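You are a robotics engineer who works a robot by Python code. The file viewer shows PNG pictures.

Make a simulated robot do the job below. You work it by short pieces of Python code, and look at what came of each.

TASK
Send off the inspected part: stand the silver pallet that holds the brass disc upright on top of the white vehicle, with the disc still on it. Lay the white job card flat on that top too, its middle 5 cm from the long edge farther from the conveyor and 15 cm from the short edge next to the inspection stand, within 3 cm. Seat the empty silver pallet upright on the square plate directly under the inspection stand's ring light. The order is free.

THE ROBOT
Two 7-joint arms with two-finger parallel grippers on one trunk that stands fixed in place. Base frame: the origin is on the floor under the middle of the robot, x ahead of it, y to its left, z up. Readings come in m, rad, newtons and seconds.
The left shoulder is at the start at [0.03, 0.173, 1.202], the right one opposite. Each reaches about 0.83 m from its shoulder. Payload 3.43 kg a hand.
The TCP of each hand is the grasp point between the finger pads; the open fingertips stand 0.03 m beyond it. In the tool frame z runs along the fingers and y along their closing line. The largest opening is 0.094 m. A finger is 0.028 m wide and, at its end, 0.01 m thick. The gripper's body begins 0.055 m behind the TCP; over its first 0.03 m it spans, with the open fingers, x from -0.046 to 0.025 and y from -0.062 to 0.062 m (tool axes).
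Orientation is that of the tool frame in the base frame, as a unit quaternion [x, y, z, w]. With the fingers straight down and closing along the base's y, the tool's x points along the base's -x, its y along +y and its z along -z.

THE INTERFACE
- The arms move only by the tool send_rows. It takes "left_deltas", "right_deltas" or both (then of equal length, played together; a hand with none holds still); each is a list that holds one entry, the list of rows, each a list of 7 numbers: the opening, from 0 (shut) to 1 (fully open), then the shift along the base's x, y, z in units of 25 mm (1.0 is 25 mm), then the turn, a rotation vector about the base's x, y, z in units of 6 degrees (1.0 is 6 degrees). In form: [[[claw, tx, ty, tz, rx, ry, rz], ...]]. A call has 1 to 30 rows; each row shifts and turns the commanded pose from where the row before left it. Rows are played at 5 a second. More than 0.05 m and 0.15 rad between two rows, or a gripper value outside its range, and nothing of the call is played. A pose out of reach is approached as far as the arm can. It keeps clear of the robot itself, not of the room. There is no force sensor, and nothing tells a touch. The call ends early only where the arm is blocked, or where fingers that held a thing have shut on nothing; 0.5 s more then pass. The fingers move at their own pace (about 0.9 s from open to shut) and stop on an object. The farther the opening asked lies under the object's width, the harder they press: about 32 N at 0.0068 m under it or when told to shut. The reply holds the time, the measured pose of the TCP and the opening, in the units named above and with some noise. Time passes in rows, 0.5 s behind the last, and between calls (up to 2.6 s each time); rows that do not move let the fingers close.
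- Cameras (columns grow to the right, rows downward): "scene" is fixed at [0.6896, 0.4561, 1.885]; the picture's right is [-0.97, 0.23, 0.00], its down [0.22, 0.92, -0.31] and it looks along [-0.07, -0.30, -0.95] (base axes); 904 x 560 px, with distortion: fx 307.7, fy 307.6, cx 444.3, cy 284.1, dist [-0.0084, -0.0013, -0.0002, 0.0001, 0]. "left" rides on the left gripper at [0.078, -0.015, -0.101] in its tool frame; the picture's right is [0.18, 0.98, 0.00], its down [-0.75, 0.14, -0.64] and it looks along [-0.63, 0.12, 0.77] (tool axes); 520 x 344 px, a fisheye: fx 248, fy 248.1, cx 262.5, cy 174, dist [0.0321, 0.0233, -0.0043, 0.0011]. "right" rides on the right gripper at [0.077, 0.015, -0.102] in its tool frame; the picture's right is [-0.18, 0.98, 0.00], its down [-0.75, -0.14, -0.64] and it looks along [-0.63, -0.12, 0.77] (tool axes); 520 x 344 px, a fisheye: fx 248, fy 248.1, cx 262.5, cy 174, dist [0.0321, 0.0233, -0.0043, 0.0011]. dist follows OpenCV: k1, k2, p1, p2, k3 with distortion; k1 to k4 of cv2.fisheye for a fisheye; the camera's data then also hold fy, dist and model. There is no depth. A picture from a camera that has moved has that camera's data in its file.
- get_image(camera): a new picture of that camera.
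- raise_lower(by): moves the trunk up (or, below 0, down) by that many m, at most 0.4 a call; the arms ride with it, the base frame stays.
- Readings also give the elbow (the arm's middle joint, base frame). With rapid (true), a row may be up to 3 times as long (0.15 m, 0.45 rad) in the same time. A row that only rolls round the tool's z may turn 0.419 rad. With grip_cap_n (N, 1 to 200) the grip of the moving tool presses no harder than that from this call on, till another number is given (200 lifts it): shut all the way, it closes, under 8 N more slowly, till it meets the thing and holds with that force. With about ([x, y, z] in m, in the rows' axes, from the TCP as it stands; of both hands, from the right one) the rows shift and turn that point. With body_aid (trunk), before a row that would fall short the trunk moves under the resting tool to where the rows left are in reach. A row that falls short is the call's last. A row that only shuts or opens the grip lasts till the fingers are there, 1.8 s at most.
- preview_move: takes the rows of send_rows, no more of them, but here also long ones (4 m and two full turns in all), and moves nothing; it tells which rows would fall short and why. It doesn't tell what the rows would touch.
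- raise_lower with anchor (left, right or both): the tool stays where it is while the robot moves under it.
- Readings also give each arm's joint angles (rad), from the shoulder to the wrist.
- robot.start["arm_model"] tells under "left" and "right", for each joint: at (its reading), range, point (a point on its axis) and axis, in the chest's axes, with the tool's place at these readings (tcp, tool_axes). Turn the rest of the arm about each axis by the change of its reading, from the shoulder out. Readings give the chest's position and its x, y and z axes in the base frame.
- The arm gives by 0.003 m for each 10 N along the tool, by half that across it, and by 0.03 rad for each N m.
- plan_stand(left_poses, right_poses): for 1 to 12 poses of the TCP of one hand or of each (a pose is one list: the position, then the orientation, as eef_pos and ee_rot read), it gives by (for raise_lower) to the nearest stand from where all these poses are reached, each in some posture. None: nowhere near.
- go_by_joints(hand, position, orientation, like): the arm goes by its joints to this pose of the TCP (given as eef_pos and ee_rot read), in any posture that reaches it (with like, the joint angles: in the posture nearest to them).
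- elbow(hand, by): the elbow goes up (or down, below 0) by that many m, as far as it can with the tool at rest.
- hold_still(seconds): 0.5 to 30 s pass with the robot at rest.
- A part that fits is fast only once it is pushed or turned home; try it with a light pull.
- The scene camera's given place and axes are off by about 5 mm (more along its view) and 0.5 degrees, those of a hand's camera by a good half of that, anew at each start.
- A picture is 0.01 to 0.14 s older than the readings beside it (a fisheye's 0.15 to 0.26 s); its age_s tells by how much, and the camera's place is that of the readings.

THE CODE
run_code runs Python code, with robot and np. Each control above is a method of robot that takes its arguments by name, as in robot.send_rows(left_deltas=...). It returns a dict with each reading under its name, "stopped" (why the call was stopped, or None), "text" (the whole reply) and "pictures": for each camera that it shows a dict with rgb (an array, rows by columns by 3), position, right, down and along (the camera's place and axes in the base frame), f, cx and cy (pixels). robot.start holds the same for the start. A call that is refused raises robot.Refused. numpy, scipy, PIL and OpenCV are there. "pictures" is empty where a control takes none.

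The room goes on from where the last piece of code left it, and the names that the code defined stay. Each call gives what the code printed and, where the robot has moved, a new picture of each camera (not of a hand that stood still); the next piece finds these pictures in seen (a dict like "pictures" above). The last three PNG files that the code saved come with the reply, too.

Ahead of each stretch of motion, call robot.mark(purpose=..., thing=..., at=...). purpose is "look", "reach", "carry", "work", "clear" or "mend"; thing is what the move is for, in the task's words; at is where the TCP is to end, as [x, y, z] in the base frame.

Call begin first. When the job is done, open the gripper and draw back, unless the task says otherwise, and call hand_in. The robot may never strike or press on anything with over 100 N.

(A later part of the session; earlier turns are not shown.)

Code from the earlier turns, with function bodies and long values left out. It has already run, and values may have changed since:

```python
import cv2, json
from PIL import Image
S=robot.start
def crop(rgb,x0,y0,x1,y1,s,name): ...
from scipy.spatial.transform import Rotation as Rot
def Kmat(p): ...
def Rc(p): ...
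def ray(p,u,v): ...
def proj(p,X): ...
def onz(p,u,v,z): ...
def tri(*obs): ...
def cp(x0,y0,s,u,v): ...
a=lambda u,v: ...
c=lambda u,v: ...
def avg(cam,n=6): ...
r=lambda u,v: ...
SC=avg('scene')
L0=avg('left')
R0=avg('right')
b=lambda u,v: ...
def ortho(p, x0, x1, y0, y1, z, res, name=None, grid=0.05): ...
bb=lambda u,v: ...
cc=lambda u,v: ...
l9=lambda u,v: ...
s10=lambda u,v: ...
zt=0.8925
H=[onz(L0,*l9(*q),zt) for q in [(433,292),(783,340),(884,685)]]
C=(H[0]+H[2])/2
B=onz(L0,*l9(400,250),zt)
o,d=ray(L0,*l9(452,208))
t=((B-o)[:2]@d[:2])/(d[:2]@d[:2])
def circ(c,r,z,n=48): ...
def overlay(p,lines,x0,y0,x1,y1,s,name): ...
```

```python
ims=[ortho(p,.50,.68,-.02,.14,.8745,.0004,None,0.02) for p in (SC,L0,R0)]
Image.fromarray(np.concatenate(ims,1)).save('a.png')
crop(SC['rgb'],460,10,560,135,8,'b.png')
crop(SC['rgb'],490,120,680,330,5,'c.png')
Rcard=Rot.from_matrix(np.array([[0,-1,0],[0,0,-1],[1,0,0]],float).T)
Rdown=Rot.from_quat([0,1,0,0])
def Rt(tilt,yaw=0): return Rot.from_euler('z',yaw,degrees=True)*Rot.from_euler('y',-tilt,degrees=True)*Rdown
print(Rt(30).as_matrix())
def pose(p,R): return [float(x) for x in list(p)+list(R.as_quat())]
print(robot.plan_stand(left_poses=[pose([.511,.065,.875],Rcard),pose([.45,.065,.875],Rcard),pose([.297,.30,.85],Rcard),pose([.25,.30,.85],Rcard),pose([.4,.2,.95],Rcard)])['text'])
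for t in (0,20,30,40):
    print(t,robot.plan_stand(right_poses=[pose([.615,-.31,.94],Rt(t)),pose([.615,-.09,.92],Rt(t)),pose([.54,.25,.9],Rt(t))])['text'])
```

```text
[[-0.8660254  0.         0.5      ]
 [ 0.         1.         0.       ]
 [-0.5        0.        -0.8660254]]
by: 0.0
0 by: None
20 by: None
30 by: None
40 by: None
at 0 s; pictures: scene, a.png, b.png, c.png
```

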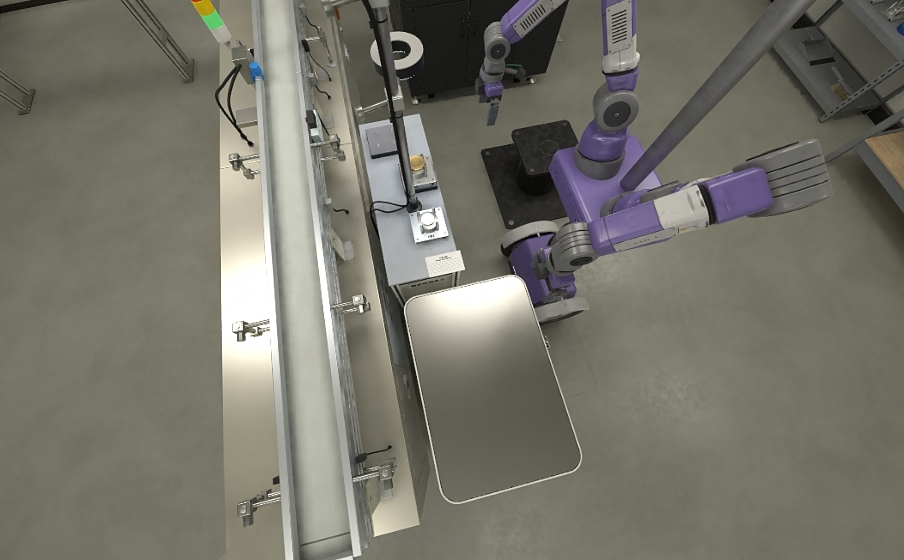

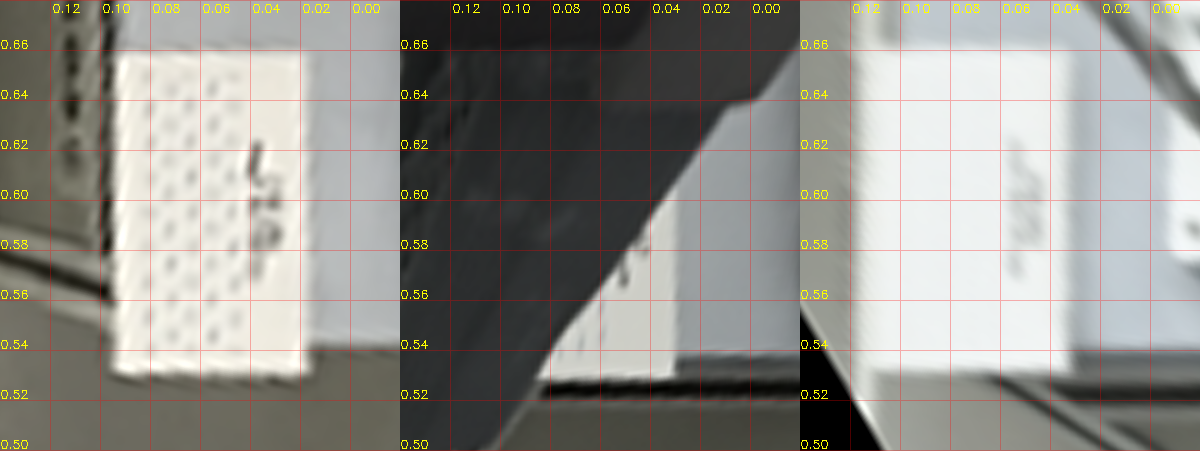

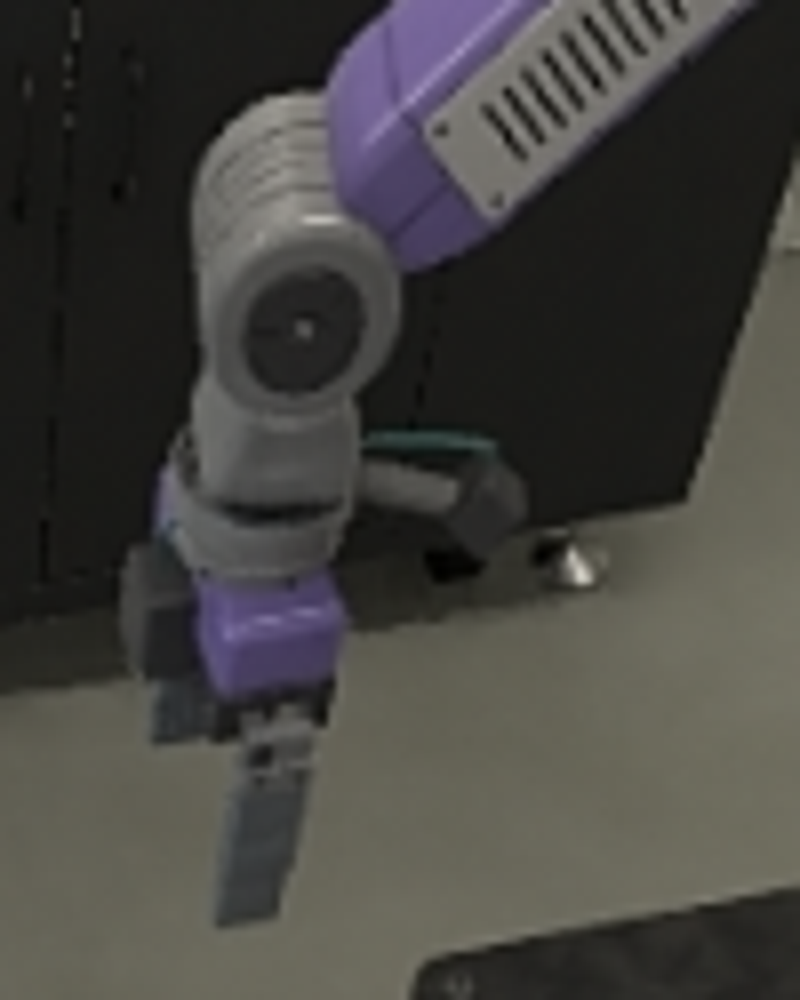

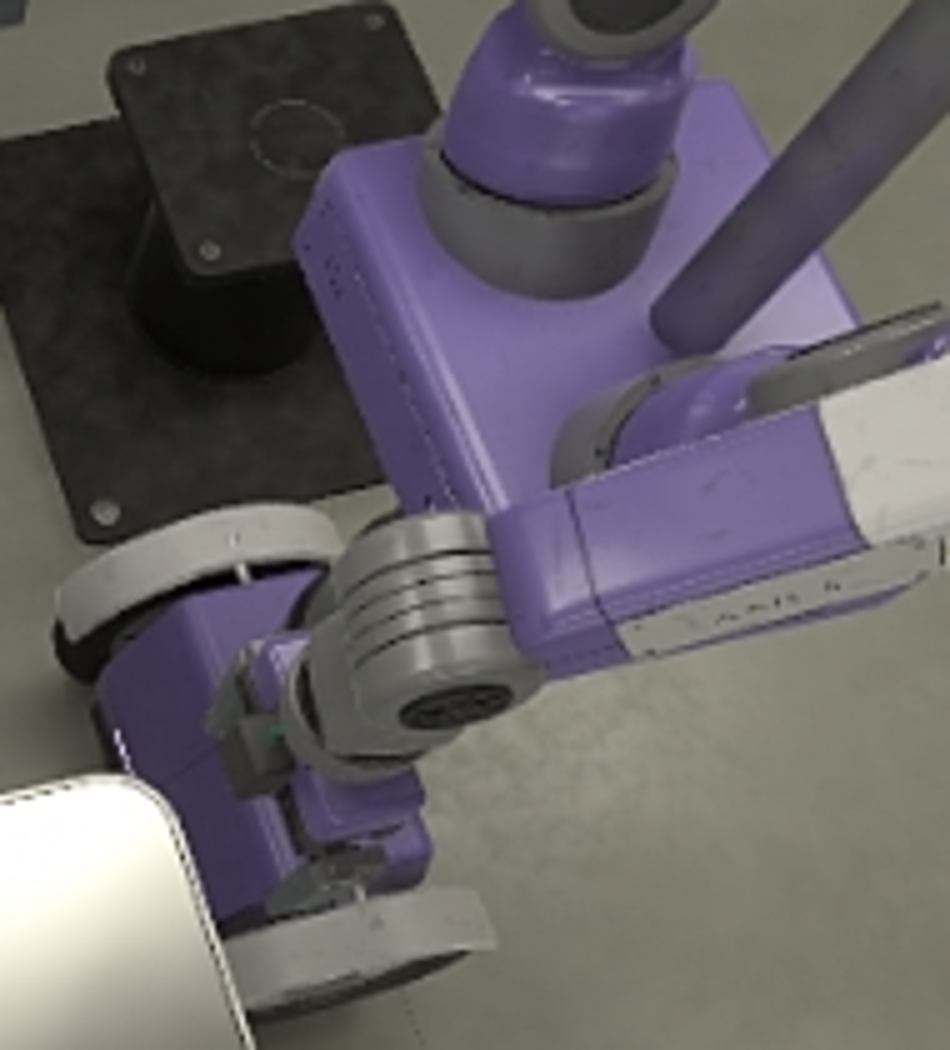

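```python
AM=S['arm_model']
def fk(h,q,chest=np.array([0.0008,-0.0007,1.2022])):
    m=AM[h];R=np.eye(3);t=np.zeros(3);pts=[];ax=[]
    for i in range(7):
        p=np.array(m['point'][i]);a_=np.array(m['axis'][i]);a_/=np.linalg.norm(a_)
        pts.append(R@p+t+chest);ax.append(R@a_)
        Ri=Rot.from_rotvec(a_*(q[i]-m['at'][i])).as_matrix()
        t=t+R@(p-Ri@p);R=R@Ri
    return R@np.array(m['tcp'])+t+chest,R@np.array(m['tool_axes']).T,np.array(pts),np.array(ax)
def ik(h,q,p,R,chest=np.array([0.0008,-0.0007,1.2022]),n=60):
    q=np.array(q,float);rg=np.array(AM[h]['range'])
    for _ in range(n):
        x,Rm,pts,ax=fk(h,q,chest)
        e=np.r_[np.array(p)-x,0.3*(R*Rot.from_matrix(Rm).inv()).as_rotvec()]
        if np.linalg.norm(e)<1e-5:break
        J=np.r_[np.cross(ax,x-pts).T,0.3*ax.T]
        dq=J.T@np.linalg.solve(J@J.T+1e-4*np.eye(6),e); dq*=min(1,0.2/np.abs(dq).max())
        q=np.clip(q+dq,rg[:,0]+.02,rg[:,1]-.02)
    return q,np.linalg.norm(e),pts
for t in (0,15,25,35,45):
    print(t,[robot.plan_stand(right_poses=[pose(p,Rt(t,yw))])['text'] for p,yw in [([.615,-.31,.94],0),([.615,-.31,1.0],0),([.615,-.09,.92],0),([.54,.25,.9],0),([.54,.25,.9],30),([.54,.25,.9],45),([.53,.235,.9],20)]])
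    print('   ',[round(float(np.linalg.norm(np.array(p)-Rt(t,yw).apply([0,0,.205])-[.03,-.174,1.202])),3) for p,yw in [([.615,-.31,.94],0),([.615,-.31,1.0],0),([.615,-.09,.92],0),([.54,.25,.9],0),([.54,.25,.9],30),([.54,.25,.9],45),([.53,.235,.9],20)]])
for j4 in (0.035,.2,.4,.6,.8,1.0):
    q=np.array(AM['right']['at']);q[3]=j4;pts=fk('right',q)[2];print(j4,np.linalg.norm(pts[5]-pts[1]))
```

```text
0 ['by: None', 'by: None', 'by: -0.1', 'by: None', 'by: None', 'by: None', 'by: None']
    [0.603, 0.601, 0.596, 0.67, 0.67, 0.67, 0.653]
15 ['by: 0.0', 'by: 0.0', 'by: -0.1', 'by: None', 'by: None', 'by: None', 'by: None']
    [0.553, 0.549, 0.545, 0.632, 0.62, 0.619, 0.605]
25 ['by: 0.0', 'by: 0.0', 'by: -0.1', 'by: None', 'by: -0.1', 'by: -0.1', 'by: -0.1']
    [0.522, 0.517, 0.514, 0.61, 0.59, 0.589, 0.577]
35 ['by: 0.0', 'by: 0.0', 'by: 0.0', 'by: None', 'by: -0.1', 'by: -0.1', 'by: -0.2']
    [0.496, 0.488, 0.488, 0.593, 0.564, 0.562, 0.553]
45 ['by: 0.0', 'by: 0.0', 'by: 0.0', 'by: None', 'by: -0.2', 'by: -0.1', 'by: 0.0']
    [0.475, 0.464, 0.468, 0.581, 0.544, 0.542, 0.535]
0.035 0.621113243981784
0.2 0.6239609732919101
0.4 0.6217316582554215
0.6 0.6133001231016117
0.8 0.5987510305012077
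1.0 0.5782305276837296
at 0 s; pictures: scene
```

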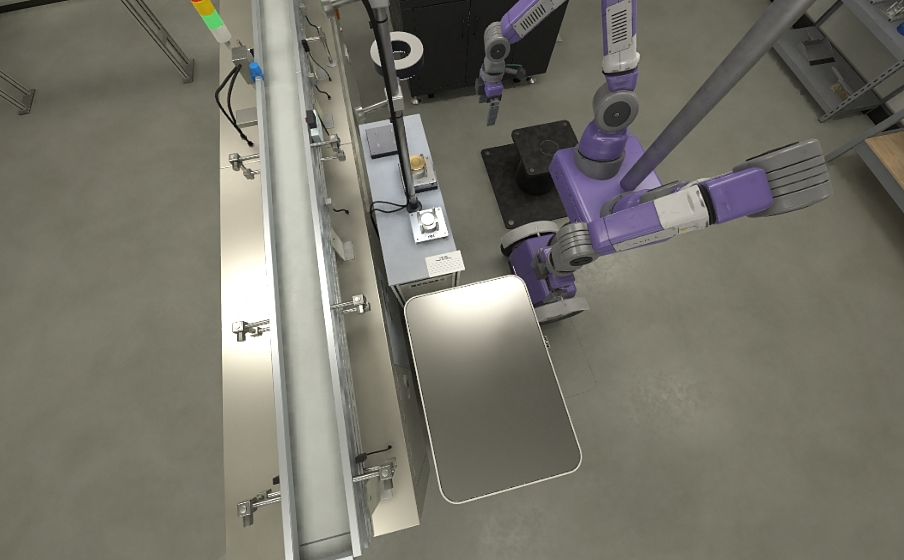

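```python
np.set_printoptions(precision=4,suppress=True,linewidth=160)
def ch(dz): return np.array([0.0008,-0.0007,1.2022+dz])
qR=np.array(S['right_joint angles']);qL=np.array(S['left_joint angles'])
for dz in (0,-0.1):
  for t in (25,35,45):
    q=qR
    for p,yw in [([.615,-.31,.94],0),([.615,-.09,.92],0),([.54,.24,.9],0),([.54,.24,.9],25),([.54,.24,.9],45)]:
        q,e,pts=ik('right',q,p,Rt(t,yw),ch(dz)); print(dz,t,p,yw,q.round(2),round(e,4),pts[3].round(2))
from scipy.spatial.transform import Slerp
def sim(h,q,wps,dz=0,n=12):
    x,Rm,_,_=fk(h,q,ch(dz));R=Rot.from_matrix(Rm)
    for p,R2 in wps:
        sl=Slerp([0,1],Rot.concatenate([R,R2]));mx=0
        for s in np.linspace(0,1,n+1)[1:]:
            q2,e,pts=ik(h,q,x+(np.array(p)-x)*s,sl(s),ch(dz));mx=max(mx,np.abs(q2-q).max());q=q2
        print(p,q.round(2),round(e,4),pts[3].round(2),'maxstep',round(mx,2));x=np.array(p);R=R2
    return q
for dz in (0,-.1,-.2):
    print(dz);sim('left',qL,[([.44,.065,.93],Rcard),([.509,.065,.875],Rcard),([.4,.1,.93],Rcard),([.295,.30,.85],Rcard),([.25,.30,.85],Rcard)],dz)
```

```text
0 25 [0.615, -0.31, 0.94] 0 [ 0.27  0.95 -0.05  1.39 -0.48  0.31  0.06] 0.0 [ 0.3  -0.3   1.32]
0 25 [0.615, -0.09, 0.92] 0 [-0.33  1.16 -0.36  1.44 -0.39  0.22  0.52] 0.0 [ 0.33 -0.13  1.32]
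0 25 [0.54, 0.24, 0.9] 0 [-0.86  1.68 -0.45  0.75 -0.17  0.69  0.96] 0.0 [0.25 0.06 1.22]
0 25 [0.54, 0.24, 0.9] 25 [-0.75  1.55 -0.26  0.95 -0.26  0.47  0.49] 0.0 [0.27 0.04 1.25]
0 25 [0.54, 0.24, 0.9] 45 [-0.6   1.51 -0.04  0.97 -0.36  0.45  0.07] 0.0 [0.3  0.   1.25]
0 35 [0.615, -0.31, 0.94] 0 [ 0.23  0.93 -0.14  1.54 -0.49 -0.    0.1 ] 0.0 [ 0.3  -0.3   1.33]
0 35 [0.615, -0.09, 0.92] 0 [-0.46  1.2  -0.54  1.58 -0.08 -0.09  0.35] 0.0 [ 0.32 -0.09  1.33]
0 35 [0.54, 0.24, 0.9] 0 [-1.1   1.78 -0.87  0.94  0.36  0.49  0.84] 0.0 [0.2  0.11 1.21]
0 35 [0.54, 0.24, 0.9] 25 [-0.93  1.56 -0.51  1.15  0.2   0.16  0.27] 0.0 [0.24 0.07 1.26]
0 35 [0.54, 0.24, 0.9] 45 [-0.66  1.46 -0.17  1.17 -0.06  0.11 -0.13] 0.0 [0.29 0.01 1.27]
0 45 [0.615, -0.31, 0.94] 0 [ 0.21  0.93 -0.22  1.64 -0.42 -0.3   0.05] 0.0 [ 0.3  -0.29  1.33]
0 45 [0.615, -0.09, 0.92] 0 [-0.43  1.2  -0.47  1.68  0.23 -0.38  0.01] 0.0 [ 0.32 -0.1   1.32]
0 45 [0.54, 0.24, 0.9] 0 [-1.31  2.04 -1.32  1.04  1.07  0.48  0.6 ] 0.0003 [0.14 0.13 1.15]
0 45 [0.54, 0.24, 0.9] 25 [-0.9   1.54 -0.41  1.28  0.81 -0.18 -0.42] 0.0 [0.24 0.06 1.27]
0 45 [0.54, 0.24, 0.9] 45 [-0.55  1.44 -0.03  1.3   0.22 -0.19 -0.56] 0.0 [ 0.31 -0.02  1.27]
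-0.1 25 [0.615, -0.31, 0.94] 0 [ 0.24  0.76  0.    1.42 -0.45  0.49  0.04] 0.0 [ 0.27 -0.3   1.28]
-0.1 25 [0.615, -0.09, 0.92] 0 [-0.33  0.93 -0.26  1.49 -0.52  0.41  0.57] 0.0 [ 0.3  -0.16  1.29]
-0.1 25 [0.54, 0.24, 0.9] 0 [-0.85  1.44 -0.28  0.87 -0.39  0.81  1.01] 0.0 [0.25 0.05 1.19]
-0.1 25 [0.54, 0.24, 0.9] 25 [-0.74  1.33 -0.11  1.04 -0.46  0.62  0.57] 0.0 [0.27 0.01 1.22]
-0.1 25 [0.54, 0.24, 0.9] 45 [-0.59  1.3   0.09  1.06 -0.51  0.6   0.16] 0.0 [ 0.3  -0.02  1.21]
-0.1 35 [0.615, -0.31, 0.94] 0 [ 0.22  0.71 -0.06  1.59 -0.48  0.19  0.08] 0.0 [ 0.26 -0.3   1.29]
-0.1 35 [0.615, -0.09, 0.92] 0 [-0.53  0.96 -0.54  1.64 -0.32  0.08  0.52] 0.0 [ 0.28 -0.11  1.3 ]
-0.1 35 [0.54, 0.24, 0.9] 0 [-1.09  1.49 -0.68  1.06 -0.03  0.56  0.96] 0.0 [0.2  0.09 1.2 ]
-0.1 35 [0.54, 0.24, 0.9] 25 [-0.93  1.31 -0.42  1.25 -0.16  0.28  0.5 ] 0.0 [0.23 0.04 1.23]
-0.1 35 [0.54, 0.24, 0.9] 45 [-0.67  1.24 -0.1   1.28 -0.33  0.25  0.1 ] 0.0 [ 0.28 -0.02  1.24]
-0.1 45 [0.615, -0.31, 0.94] 0 [ 0.17  0.7  -0.17  1.71 -0.44 -0.12  0.06] 0.0 [ 0.26 -0.29  1.3 ]
-0.1 45 [0.615, -0.09, 0.92] 0 [-0.6   0.99 -0.62  1.77  0.11 -0.21  0.15] 0.0 [ 0.28 -0.09  1.29]
-0.1 45 [0.54, 0.24, 0.9] 0 [-1.34  1.72 -1.13  1.18  0.7   0.46  0.63] 0.0 [0.14 0.13 1.15]
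-0.1 45 [0.54, 0.24, 0.9] 25 [-1.06  1.35 -0.58  1.4   0.52 -0.   -0.04] 0.0 [0.21 0.07 1.23]
-0.1 45 [0.54, 0.24, 0.9] 45 [-0.68  1.21 -0.13  1.43  0.13 -0.06 -0.34] 0.0 [ 0.28 -0.02  1.24]
0
[0.44, 0.065, 0.93] [ 1.01  1.89  0.62  2.15 -0.9  -1.55  0.14] 0.0 [0.21 0.36 1.  ] maxstep 0.37
[0.509, 0.065, 0.875] [ 0.93  1.95  0.69  1.81 -0.88 -1.37  0.32] 0.0 [0.22 0.33 0.99] maxstep 0.03
[0.4, 0.1, 0.93] [ 1.13  1.81  0.5   2.27 -1.   -1.58  0.17] 0.0 [0.18 0.39 1.01] maxstep 0.04
[0.295, 0.3, 0.85] [ 1.46  1.46  0.11  2.07 -1.42 -1.52  0.83] 0.0 [0.07 0.48 1.09] maxstep 0.06
[0.25, 0.3, 0.85] [ 1.53  1.46  0.02  2.08 -1.53 -1.57  0.82] 0.0 [0.04 0.48 1.09] maxstep 0.01
-0.1
[0.44, 0.065, 0.93] [ 0.97  1.8   0.83  2.41 -0.71 -1.63 -0.08] 0.0 [0.23 0.36 0.93] maxstep 0.78
[0.509, 0.065, 0.875] [ 0.93  1.83  0.85  2.1  -0.71 -1.43  0.09] 0.0 [0.24 0.35 0.93] maxstep 0.03
[0.4, 0.1, 0.93] [ 1.1   1.73  0.71  2.55 -0.81 -1.65 -0.06] 0.0035 [0.19 0.4  0.94] maxstep 0.04
[0.295, 0.3, 0.85] [ 1.62  1.22  0.27  2.41 -1.41 -1.37  0.72] 0.0 [0.03 0.5  1.07] maxstep 0.07
[0.25, 0.3, 0.85] [ 1.7   1.2   0.16  2.43 -1.56 -1.41  0.74] 0.0 [-0.    0.49  1.07] maxstep 0.01
-0.2
[0.44, 0.065, 0.93] [ 0.68  1.39  0.99  2.55  2.84  1.9  -2.98] 0.0255 [0.3  0.35 0.98] maxstep 1.3
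[0.509, 0.065, 0.875] [ 0.7   1.46  0.9   2.3   2.8   1.65 -2.92] 0.0 [0.29 0.35 0.95] maxstep 0.03
[0.4, 0.1, 0.93] [ 0.8   1.31  0.93  2.55  2.83  1.96 -2.98] 0.0944 [0.27 0.39 0.99] maxstep 0.04
[0.295, 0.3, 0.85] [ 1.53  0.85  0.27  2.55  1.85  1.47 -2.35] 0.071 [0.05 0.48 1.09] maxstep 0.09
[0.25, 0.3, 0.85] [ 1.65  0.83  0.15  2.55  1.63  1.48 -2.34] 0.082 [0.01 0.48 1.09] maxstep 0.02
at 0 s; pictures: none, as the robot has not moved
```

```python
CMD={'left':[np.array(S['left_eef_pos']),Rot.from_quat(S['left_ee_rot']),1.0],'right':[np.array(S['right_eef_pos']),Rot.from_quat(S['right_ee_rot']),1.0]}
from scipy.ndimage import gaussian_filter1d
def plan(start,wps,v=0.04,w=0.125,blend=0.02,ramp=2.5):
    # wps: (pos,Rot,open); corners rounded, eased in and out
    P=[np.array(start[0],float)];Q=[start[1].as_quat()];G=[start[2]];cur=start;ds=0.02
    for p,R,g in wps:
        p=np.array(p,float);L=max(np.linalg.norm(p-cur[0])/v,(R*cur[1].inv()).magnitude()/w,0.05);n=max(int(L/ds),1)
        s=np.linspace(0,1,n+1)[1:];qs=Slerp([0,1],Rot.concatenate([cur[1],R]))(s).as_quat()
        for si,qi in zip(s,qs):
            P.append(cur[0]+(p-cur[0])*si);Q.append(qi if qi@Q[-1]>0 else -qi);G.append(cur[2]+(g-cur[2])*si)
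        cur=(p,R,g)
    A=np.c_[np.array(P),np.array(Q),G];N=len(A)
    sg=min(blend/v/ds,N/8)
    if len(wps)>1 and sg>0:
        k=N-1;A=gaussian_filter1d(np.pad(A,((k,k),(0,0)),mode='reflect',reflect_type='odd'),sg,axis=0)[k:k+N]
    T=(N-1)*ds;n=int(np.ceil(T+min(ramp,max(T,1))));tt=np.arange(n)+.5
    vel=np.minimum(1,np.minimum(tt,n-tt)/ramp);s=np.cumsum(vel)/vel.sum()*(N-1)
    B=np.stack([np.interp(s,np.arange(N),A[:,j]) for j in range(8)],1)
    return [(b_[:3],Rot.from_quat(b_[3:7]),float(np.clip(b_[7],0,1))) for b_ in B]
def torows(start,path):
    rows=[];cur=start
    for p,R,g in path:
        rows.append([float(g)]+[float(x) for x in (p-cur[0])/0.025]+[float(x) for x in np.degrees((R*cur[1].inv()).as_rotvec())/6]);cur=(p,R,g)
    return rows
def show(res,h):
    Rm=Rot.from_quat(res[h+'_ee_rot'])
    print(h,'stopped',res['stopped'],'t',res['clock'],'pos',res[h+'_eef_pos'],'cmd',CMD[h][0].round(4),'roterr deg',np.degrees((Rm*CMD[h][1].inv()).as_rotvec()).round(2),'open',res[h+'_opening'],'q',res[h+'_joint angles'],'elbow',res[h+'_elbow'],'chest',res['chest position'])
def play(h,path,**kw):
    global last
    for i in range(0,len(path),30):
        seg=path[i:i+30];last=robot.send_rows(**{h+'_deltas':[torows(CMD[h],seg)]},**kw);CMD[h]=list(seg[-1])
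        if last['stopped']: print(last['text']);break
    show(last,h);return last
def prev(h,path): return robot.preview_move(**{h+'_deltas':[torows(CMD[h],[(np.array(p,float),R,g) for p,R,g in path])]})['text']
slc=Slerp([0,1],Rot.concatenate([Rdown,Rcard]))
pL=plan(CMD['left'],[([.44,.075,.965],slc(.87),.45),([.455,.064,.885],Rcard,.3),([.47,.064,.876],Rcard,.3)])
print(len(pL));print(prev('left',pL))
print(prev('left',pL+[([.509,.064,.876],Rcard,.3),([.49,.064,.93],Rcard,.3),([.295,.30,.93],Rcard,.3),([.295,.30,.85],Rcard,.3),([.25,.30,.85],Rcard,.3)]))
for t in (25,30,35):
  for yw in (0,20,30):
    print(t,yw,prev('right',[([.55,-.31,1.04],Rt(t),1),([.615,-.31,.94],Rt(t),1),([.615,-.31,.98],Rt(t),1),([.47,-.28,.99],Rt(t),1),([.46,0,.99],Rt(t,yw/2),1),([.54,.245,.95],Rt(t,yw),1),([.54,.245,.895],Rt(t,yw),1),([.52,.23,1.0],Rt(t,yw),1),([.58,-.09,1.0],Rt(t),1),([.615,-.09,.92],Rt(t),1)]))
def fingers(pos,R,op):
    L=[]
    for s in(1,-1):
        y=s*op/2
        L.append(R.apply([[.014,y,-.03],[.014,y,.03],[-.014,y,.03],[-.014,y,-.03]])+pos)
        L.append(R.apply([[.014,y,.03],[.014,y+s*.01,.03]])+pos)
    return L
overlay(L0,fingers(np.array(S['left_eef_pos']),Rdown,.094),90,80,450,280,4,'a.png')
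overlay(R0,fingers(np.array(S['right_eef_pos']),Rdown,.094),90,80,450,280,4,'b.png')
```

```text
20
left hand would fall short: row 11, 12 (row 11: joint 4 at its end (1 is at the shoulder); short by 0.008 m and 0.07 rad; another posture of the arm reaches the last pose; with body_aid the robot looks for a place from which the rows are in reach)
left hand would fall short: row 11, 12, 13, 23, 24, 25 (row 11: joint 4 at its end (1 is at the shoulder); short by 0.008 m and 0.07 rad; another posture of the arm reaches the last pose; with body_aid the robot looks for a place from which the rows are in reach)
25 0 right hand would fall short: row 8 (row 8: the arm would meet the other arm; short by 0.035 m and 0.0 rad; another posture of the arm reaches the last pose; with body_aid the robot looks for a place from which the rows are in reach)
25 20 every row is in reach
25 30 every row is in reach
30 0 right hand would fall short: row 6, 7, 8 (row 6: the arm would meet the other arm; short by 0.08 m and 0.0 rad; another posture of the arm reaches the last pose; with body_aid the robot looks for a place from which the rows are in reach)
30 20 right hand would fall short: row 8 (row 8: the arm would meet the other arm; short by 0.009 m and 0.0 rad; another posture of the arm reaches the last pose; with body_aid the robot looks for a place from which the rows are in reach)
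30 30 every row is in reach
35 0 right hand would fall short: row 6, 7, 8, 9 (row 6: the arm would meet the other arm; short by 0.085 m and 0.0 rad; another posture of the arm reaches the last pose; with body_aid the robot looks for a place from which the rows are in reach)
35 20 right hand would fall short: row 8 (row 8: the arm would meet the other arm; short by 0.071 m and 0.0 rad; another posture of the arm reaches the last pose; with body_aid the robot looks for a place from which the rows are in reach)
35 30 every row is in reach
at 0 s; pictures: scene, a.png, b.png
```

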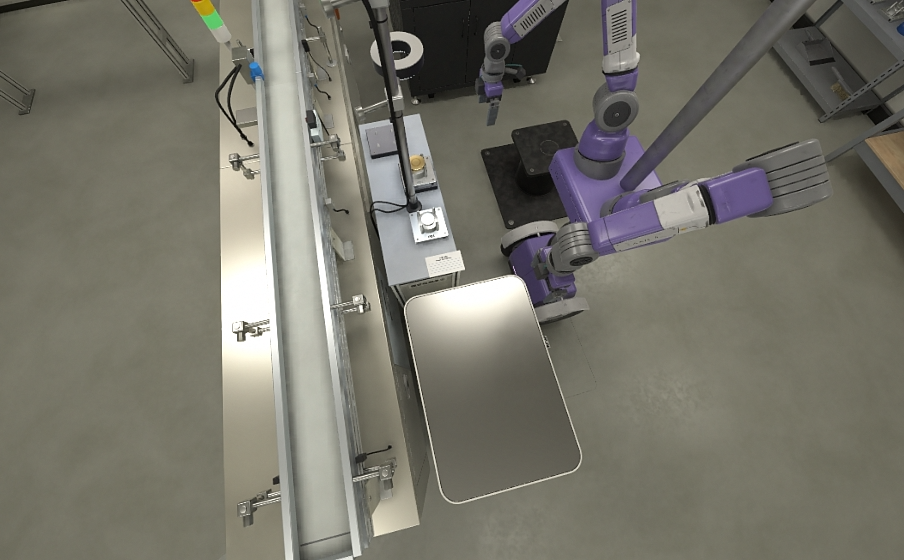

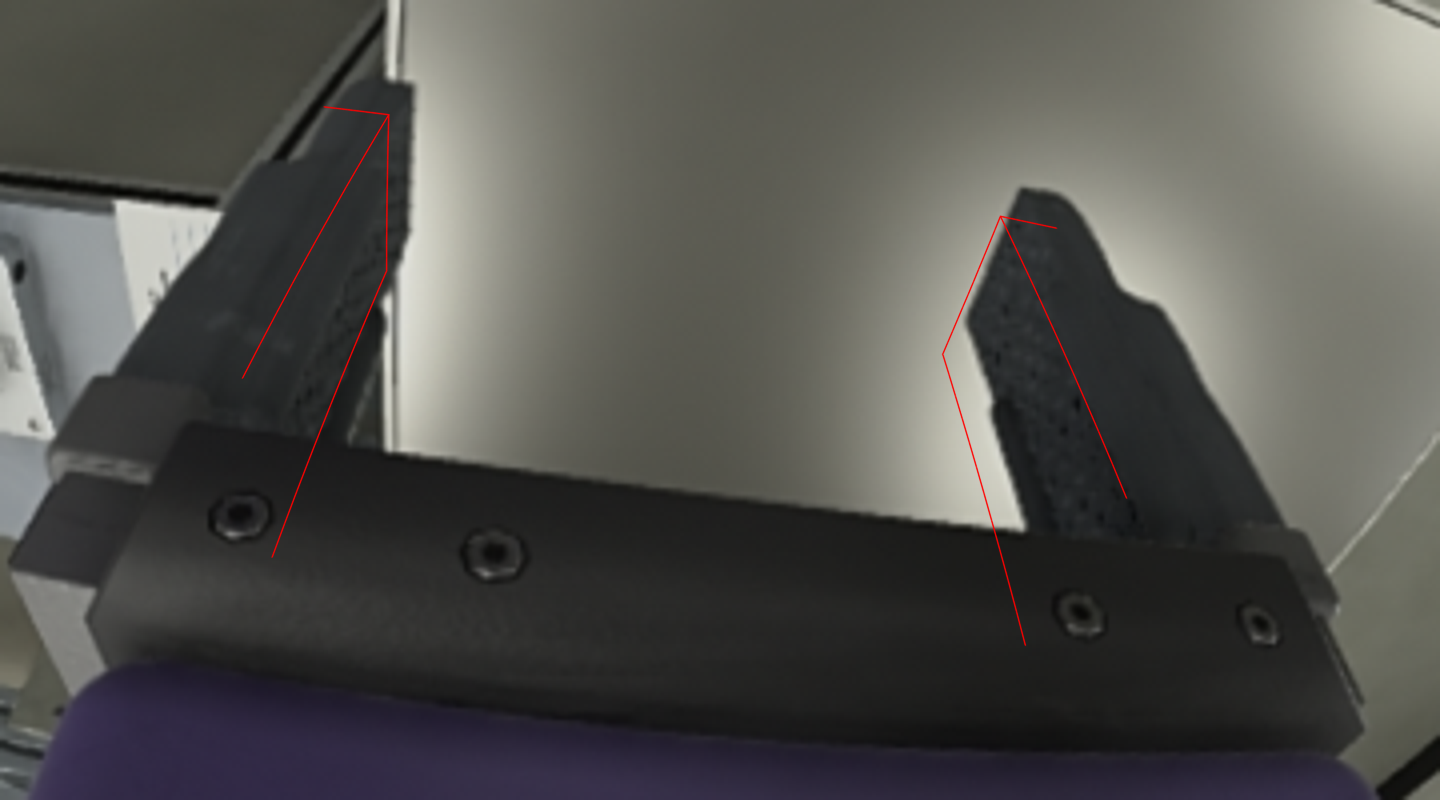

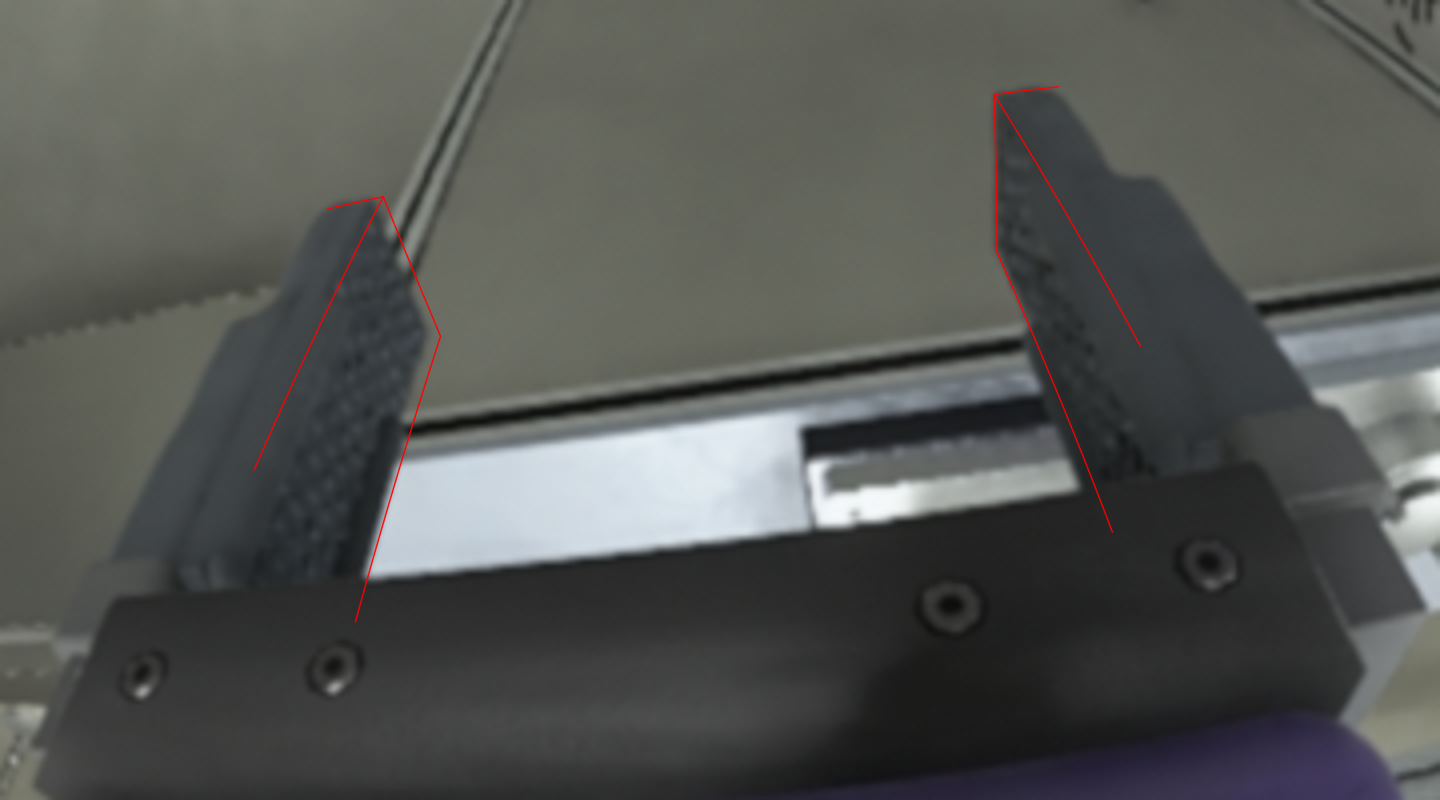

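```python
for i in range(3):
    r_=robot.get_image(camera='left');p=r_['pictures']['left'];print(r_.keys(),p['position'],p['along'])
print(L0['position'],R0['position'])
from scipy.optimize import least_squares
g4=lambda u,v:cp(90,80,4,u,v)
SC['cam']='scene';L0['cam']='left';R0['cam']='right'
CI={'scene':0,'left':1,'right':2};CAL=np.zeros((3,6))
def fix(p,cal=None):
    c_=(CAL if cal is None else cal)[CI[p['cam']]];R=Rot.from_matrix(Rc(p)).as_matrix();q=dict(p);q['position']=p['position']+R@c_[:3]
    R2=R@Rot.from_rotvec(c_[3:]).as_matrix();q['right'],q['down'],q['along']=R2.T;return q
TL=np.array(S['left_eef_pos']);TR=np.array(S['right_eef_pos'])
GOBS=[(L0,TL,[g4(413,84),g4(411,234),g4(1021,187),g4(965,320)],[g4(240,514),g4(493,552),g4(1080,612),g4(1260,624)]),
      (R0,TR,[g4(374,198),g4(430,335),g4(993,94),g4(994,246)],[g4(142,674),g4(333,666),g4(951,604),g4(1208,562)])]
OBS={'card':[(SC,*a(721,902)),(L0,*l9(1068,183)),(R0,*r(1100,143))],
'eh_np':[(SC,*s10(601,980)),(L0,*l9(783,340)),(R0,*r(965,270))],
'eh_nm':[(SC,*s10(538,744)),(L0,*l9(433,292))],
'eh_fp':[(SC,*s10(326,1043)),(L0,*l9(884,685))],
'dh_np':[(SC,*s10(480,442)),(L0,*l9(35,275))],
'dh_nm':[(SC,*s10(420,229)),(R0,*r(168,442))],
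'pinB':[(L0,*l9(597,562)),(R0,*r(973,425))],
'pinC':[(L0,*l9(673,767)),(R0,*r(921,520))],
'cardfar':[(SC,*a(510,945)),(R0,*r(1001,376))]}
FIXED=[(SC,cp(460,10,8,216,926),TR+[.014,.057,-.03]),(SC,cp(460,10,8,278,918),TR+[-.014,.057,-.03])]
# line observations: (name of parameter, axis, name of height, picture, pixel)
LINES=[]
for n_,ax_,p,f_,px in [('vx',0,L0,bb,[(300,85),(600,148),(900,247),(1200,375)]),('vx',0,SC,cc,[(700,180),(810,500),(945,920)]),('vy',1,L0,bb,[(73,230),(66,390),(62,750)]),('vy',1,SC,cc,[(560,77),(350,124),(130,174)]),('vy2',1,L0,bb,[(1280,530),(1150,715),(1020,885)]),('vy2',1,SC,cc,[(900,1069),(600,1152),(370,1215)]),('vy',1,R0,r,[(1240,100),(1170,245),(1100,385)])]:
    LINES+=[(n_,ax_,'vz',p,f_(*q)) for q in px]
PAR={'vx':.33,'vy':.152,'vy2':.79,'vz':.848}
def BA(verbose=True):
    global CAL,PT
    names=[k for k in OBS if len(OBS[k])>1];X0=np.array([tri(*[(fix(p),u,v) for p,u,v in OBS[k]])[0] for k in names]);pn=list(PAR)
    x0=np.r_[CAL.ravel(),[.014,.047,.03,.016,.023,.042,-.04],[PAR[k] for k in pn],X0.ravel()]
    def f(x,det=False):
        cal=x[:18].reshape(3,6);g=x[18:25];par=dict(zip(pn,x[25:25+len(pn)]));X=x[25+len(pn):].reshape(-1,3);cache={}
        def F(p):
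            if id(p) not in cache: cache[id(p)]=fix(p,cal)
            return cache[id(p)]
        E={'prior':(cal/np.array([[.005,.005,.01,.008,.008,.008],[.003,.003,.004,.005,.005,.005],[.003,.003,.004,.005,.005,.005]])).ravel(),'g':(g[:3]-[.014,.047,.03])/[.0004,.0003,.0008]}
        for p,T,fc,scr in GOBS:
            M=[[g[0],-g[1],g[2]],[-g[0],-g[1],g[2]],[g[0],g[1],g[2]],[-g[0],g[1],g[2]],[g[3],-g[5],g[6]],[g[3],-g[4],g[6]],[g[3],g[4],g[6]],[g[3],g[5],g[6]]]
            E['G'+p['cam']]=(proj(F(p),Rdown.apply(M)+T)-np.array(fc+scr)).ravel()/.6
        for k,Xi in zip(names,X): E[k]=np.concatenate([(proj(F(p),Xi)[0]-[u,v])/.5 for p,u,v in OBS[k]])
        E['fixed']=np.concatenate([(proj(F(p),Xi)[0]-uv)/.8 for p,uv,Xi in FIXED])
        E['lines']=np.array([(onz(F(p),*uv,par[zn])[ax_]-par[n_])/.003 for n_,ax_,zn,p,uv in LINES])
        return E if det else np.concatenate(list(E.values()))
    s_=least_squares(f,x0,x_scale=.01,loss='soft_l1',f_scale=2);x=s_.x;CAL=x[:18].reshape(3,6);PT=dict(zip(names,x[25+len(pn):].reshape(-1,3)));PAR.update(zip(pn,x[25:25+len(pn)]))
    sd=np.sqrt(np.diag(np.linalg.pinv(s_.jac.T@s_.jac)));SD=dict(zip(names,sd[25+len(pn):].reshape(-1,3)))
    if verbose:
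        print(CAL,x[18:25],{k:round(float(v),4) for k,v in PAR.items()},sd[25:25+len(pn)])
        for k,e in f(x,True).items(): print(k,PT.get(k,''),SD.get(k,''),e.round(1))
BA()
for mid in [([.47,.09,.99],.6),([.46,.08,.96],.6),([.46,.075,.95],.7),([.48,.10,1.0],.55)]:
    pL=plan(CMD['left'],[(mid[0],slc(mid[1]),.5),([.475,.064,.876],Rcard,.3)],blend=.04)
    print(len(pL),prev('left',pL))
```

```text
dict_keys(['stopped', 'text', 'taken', 'pictures']) [0.2916 0.2507 1.2299] [ 0.6309  0.1175 -0.767 ]
dict_keys(['stopped', 'text', 'taken', 'pictures']) [0.2916 0.2507 1.2299] [ 0.6309  0.1175 -0.767 ]
dict_keys(['stopped', 'text', 'taken', 'pictures']) [0.2916 0.2507 1.2299] [ 0.6309  0.1175 -0.767 ]
[0.2916 0.2507 1.2299] [ 0.2599 -0.3673  1.1857]
[[ 0.0012  0.0032 -0.0001 -0.0044  0.0011  0.0052]
 [-0.0042  0.0059 -0.0011  0.0036  0.0011  0.0024]
 [ 0.0002 -0.0007  0.0018 -0.004   0.0037  0.0029]] [ 0.0135  0.0472  0.03    0.0244  0.0213  0.0387 -0.0633] {'vx': 0.3334, 'vy': 0.1484, 'vy2': 0.7894, 'vz': 0.8528} [0.0018 0.0015 0.0048 0.0026]
prior   [ 0.2  0.6 -0.  -0.5  0.1  0.7 -1.4  2.  -0.3  0.7  0.2  0.5  0.1 -0.2  0.5 -0.8  0.7  0.6]
g   [-1.3  0.6 -0. ]
Gleft   [ 1.3 -0.2 -0.2  0.7 -0.5 -0.2 -0.3  0.1 -0.2 -0.2 -0.   0.2  0.2  0.4 -0.1 -0.3]
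Gright   [-0.2  0.2  0.1 -0.5  0.1 -0.3  0.8  0.4  0.1  0.2  0.   0.4 -0.2  0.1 -0.3 -0.7]
card [0.5311 0.029  0.8791] [0.0015 0.0011 0.0021] [-0.8 -0.3  0.2 -0.8  0.3  0.5]
eh_np [ 0.5683 -0.0403  0.8959] [0.0016 0.0012 0.002 ] [-0.   0.4 -0.2 -0.1 -0.   0.1]
eh_nm [ 0.568  -0.1399  0.8966] [0.0021 0.0027 0.0032] [ 0.  -0.1  0.   0. ]
eh_fp [ 0.6685 -0.0409  0.8955] [0.0025 0.0021 0.0032] [ 0.  -0.5  0.3  0. ]
dh_np [ 0.5627 -0.2569  0.9173] [0.0021 0.0033 0.0032] [-0.1  0.3 -0.2 -0. ]
dh_nm [ 0.5632 -0.3563  0.9178] [0.0022 0.0011 0.0023] [ 0.1  0.1 -0.   0. ]
pinB [ 0.5909 -0.0626  0.9488] [0.0017 0.0012 0.0019] [-0.3  1.  -0.1 -1. ]
pinC [ 0.6473 -0.0628  0.9493] [0.0019 0.0013 0.0021] [ 0.2 -0.6  0.1  0.6]
cardfar [0.6571 0.0289 0.8807] [0.0023 0.0018 0.0026] [ 0.4  0.2 -0.2  0.2]
fixed   [ 0.4 -0.   0.6 -0.6]
lines   [-0.3 -0.2  0.5  0.6 -0.3 -0.7  0.5  0.6  0.6 -0.  -0.1 -0.5 -0.6  0.1 -0.9  0.4  0.5  0.1 -0.2  0.4 -0.6  0.2]
20 every row is in reach
20 every row is in reach
20 every row is in reach
20 every row is in reach
at 0 s; pictures: scene
```

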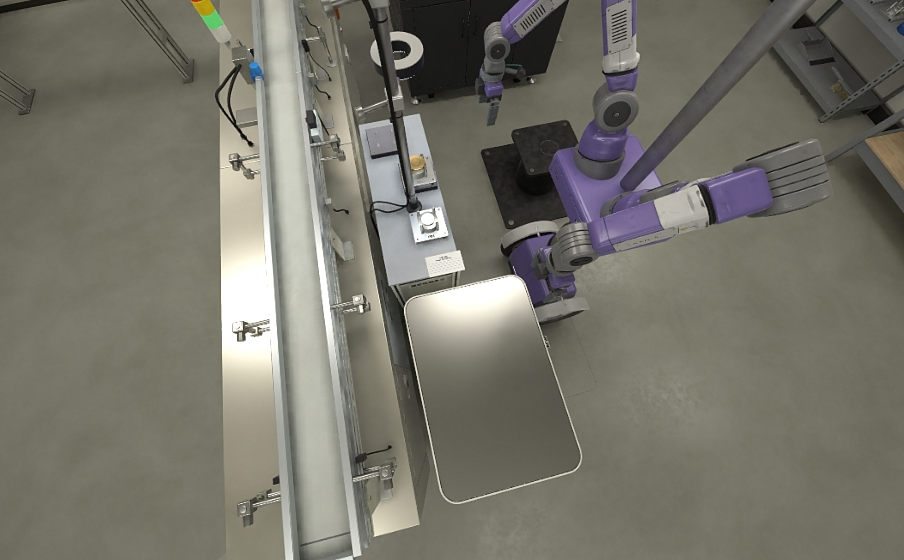

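```python
import itertools
def boxpts(x,y,z,n=4): return np.array(list(itertools.product(np.linspace(*x,n),np.linspace(*y,n),np.linspace(*z,n))))
def toolpts(h,g):
    o=g*.047;s=-1 if h=='left' else 1
    return {'fing':np.r_[boxpts((-.014,.014),(o,o+.012),(-.055,.03)),boxpts((-.014,.014),(-o-.012,-o),(-.055,.03))],'body':np.r_[boxpts((-.025,.025),(-.065,.065),(-.125,-.055)),boxpts((-.055,.025),(-.03,.03),(-.125,-.055))],'cam':boxpts((.06,.11),(s*.015-.022,s*.015+.022),(-.14,-.09)),'wrist':boxpts((-.048,.048),(-.048,.048),(-.25,-.125))}
BOX={'veh':([.33,.148,0],[.775,.79,.853]),'stand':([.54,-.63,0],[.80,.105,.879]),'post':([.635,-.21,.87],[.68,-.165,1.7]),'ring':([.55,-.38,1.3],[.69,-.24,1.38]),'epal':([.558,-.15,.87],[.68,-.03,.897]),'epins':([.585,-.123,.87],[.652,-.058,.95])}
def bd(P,b_): return np.linalg.norm(np.maximum(0,np.maximum(np.array(b_[0])-P,P-np.array(b_[1]))),axis=-1)
def clear(h,path,q=None,extra=None,boxes=None):
    out={}
    for i,(p,R,g) in enumerate(path):
        parts={k:(R.apply(v)+p,0) for k,v in toolpts(h,g).items()}
        if extra is not None: parts['load']=(R.apply(extra)+p,0)
        if q is not None:
            q,e,pts=ik(h,q,p,R);parts['fore']=(np.linspace(pts[3],pts[5],12),.05)
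        for k,(P,rad) in parts.items():
            for bn,b_ in BOX.items():
                if boxes and bn not in boxes: continue
                d=float(bd(P,b_).min()-rad)
                if d<out.get(bn,(9,))[0]: out[bn]=(round(d,4),k,i)
    print(out,None if q is None else q.round(2));return q
pL=plan(CMD['left'],[([.465,.08,.985],slc(.65),.5),([.475,.064,.880],Rcard,.3)],blend=.04)
q1=clear('left',pL,qL)
for tail in [[([.49,.064,.93],Rcard,.3),([.295,.30,.93],Rcard,.3),([.295,.30,.855],Rcard,.3),([.25,.30,.855],Rcard,.3)],
             [([.49,.064,.90],Rcard,.3),([.33,.08,.89],Rcard,.3),([.295,.30,.88],Rcard,.3),([.295,.30,.855],Rcard,.3),([.25,.30,.855],Rcard,.3)],
             [([.49,.064,.94],Rcard,.3),([.42,.3,.94],Rcard,.3),([.295,.30,.9],Rcard,.3),([.295,.30,.855],Rcard,.3),([.25,.30,.855],Rcard,.3)]]:
    print(prev('left',pL+[([.509,.064,.88],Rcard,.3)]+tail))
```

```text
{'veh': (0.0248, 'wrist', 17), 'stand': (0.035, 'fing', 19), 'post': (0.2499, 'fing', 14), 'ring': (0.3993, 'body', 11), 'epal': (0.096, 'fing', 19), 'epins': (0.1336, 'fing', 15)} [ 0.56  1.72  0.38  1.91 -0.59 -1.78  0.64]
left hand would fall short: row 23, 24, 25 (row 23: the arm would meet the robot's body; short by 0.155 m and 0.0 rad; another posture of the arm reaches the last pose; with body_aid the robot looks for a place from which the rows are in reach)
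left hand would fall short: row 23, 24, 25, 26 (row 23: the arm would meet the robot's body; short by 0.026 m and 0.0 rad; another posture of the arm reaches the last pose; with body_aid the robot looks for a place from which the rows are in reach)
every row is in reach
at 0 s; pictures: scene
```

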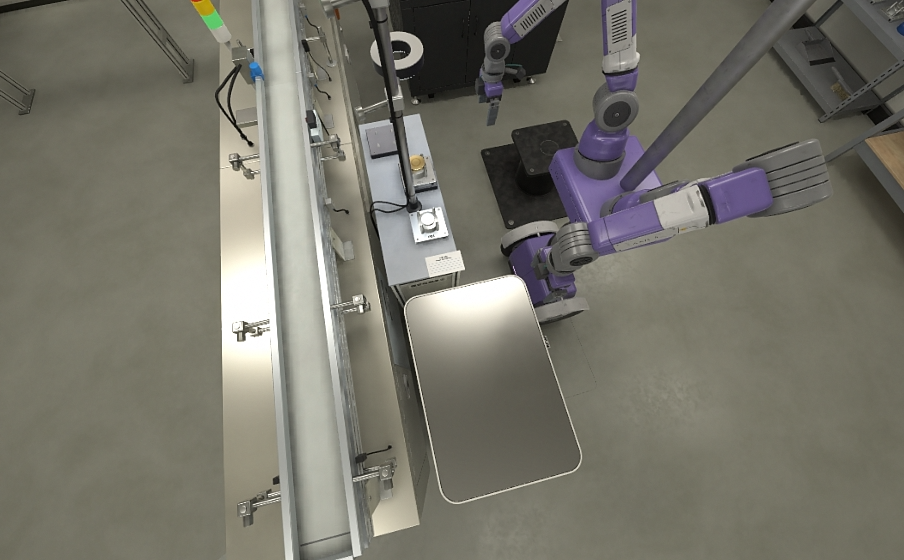

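```python
pL=plan(CMD['left'],[([.465,.08,.985],slc(.65),.5),([.478,.063,.880],Rcard,.25)],blend=.04,w=.11)
t_=prev('left',pL);print(len(pL),t_)
if t_.startswith('every'):
    robot.mark(purpose='reach',thing='white job card',at=[.509,.063,.880])
    play('left',pL)
    L1=avg('left',3);L1['cam']='left';st1=last
    crop(L1['rgb'],60,40,460,290,3,'a.png')
```

```text
22 every row is in reach
left stopped None t 4.9 pos [0.4776, 0.0631, 0.8801] cmd [0.478 0.063 0.88 ] roterr deg [-0.    0.   -0.23] open 0.0234 q [0.538, 1.71, 0.367, 1.908, -0.564, -1.784, 0.658] elbow [0.3068, 0.2857, 1.0811] chest [0.0008, -0.0007, 1.2022]
at 5 s; pictures: scene, left, a.png
```

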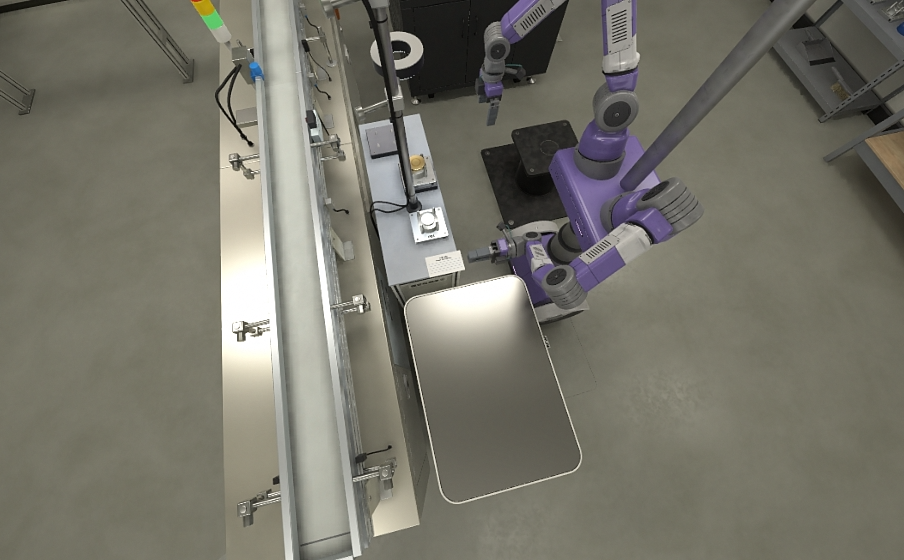

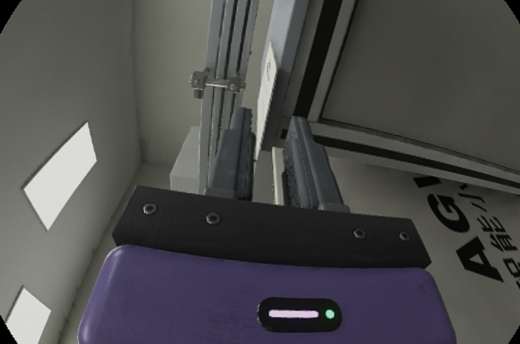

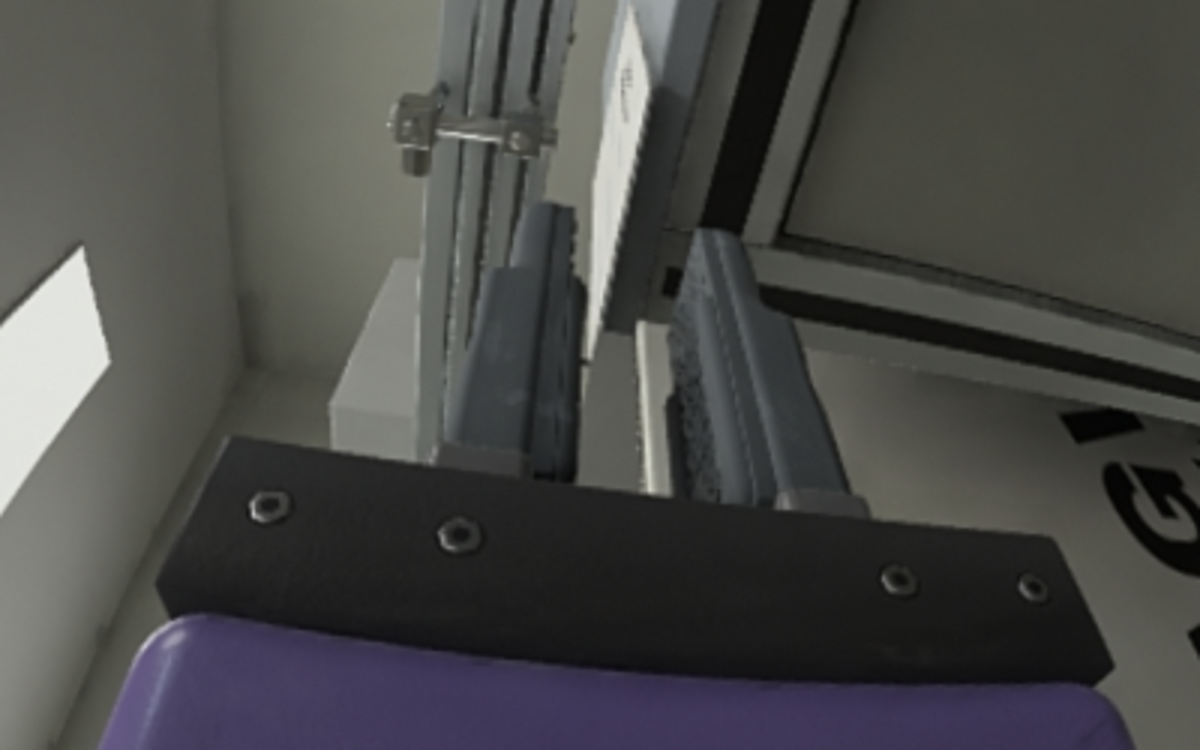

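```python
SC1=avg('scene',4);SC1['cam']='scene'
crop(L1['rgb'],230,25,320,215,7,'a.png')
crop(SC1['rgb'],415,230,505,290,12,'b.png')
```

```text
at 5 s; pictures: a.png, b.png
```

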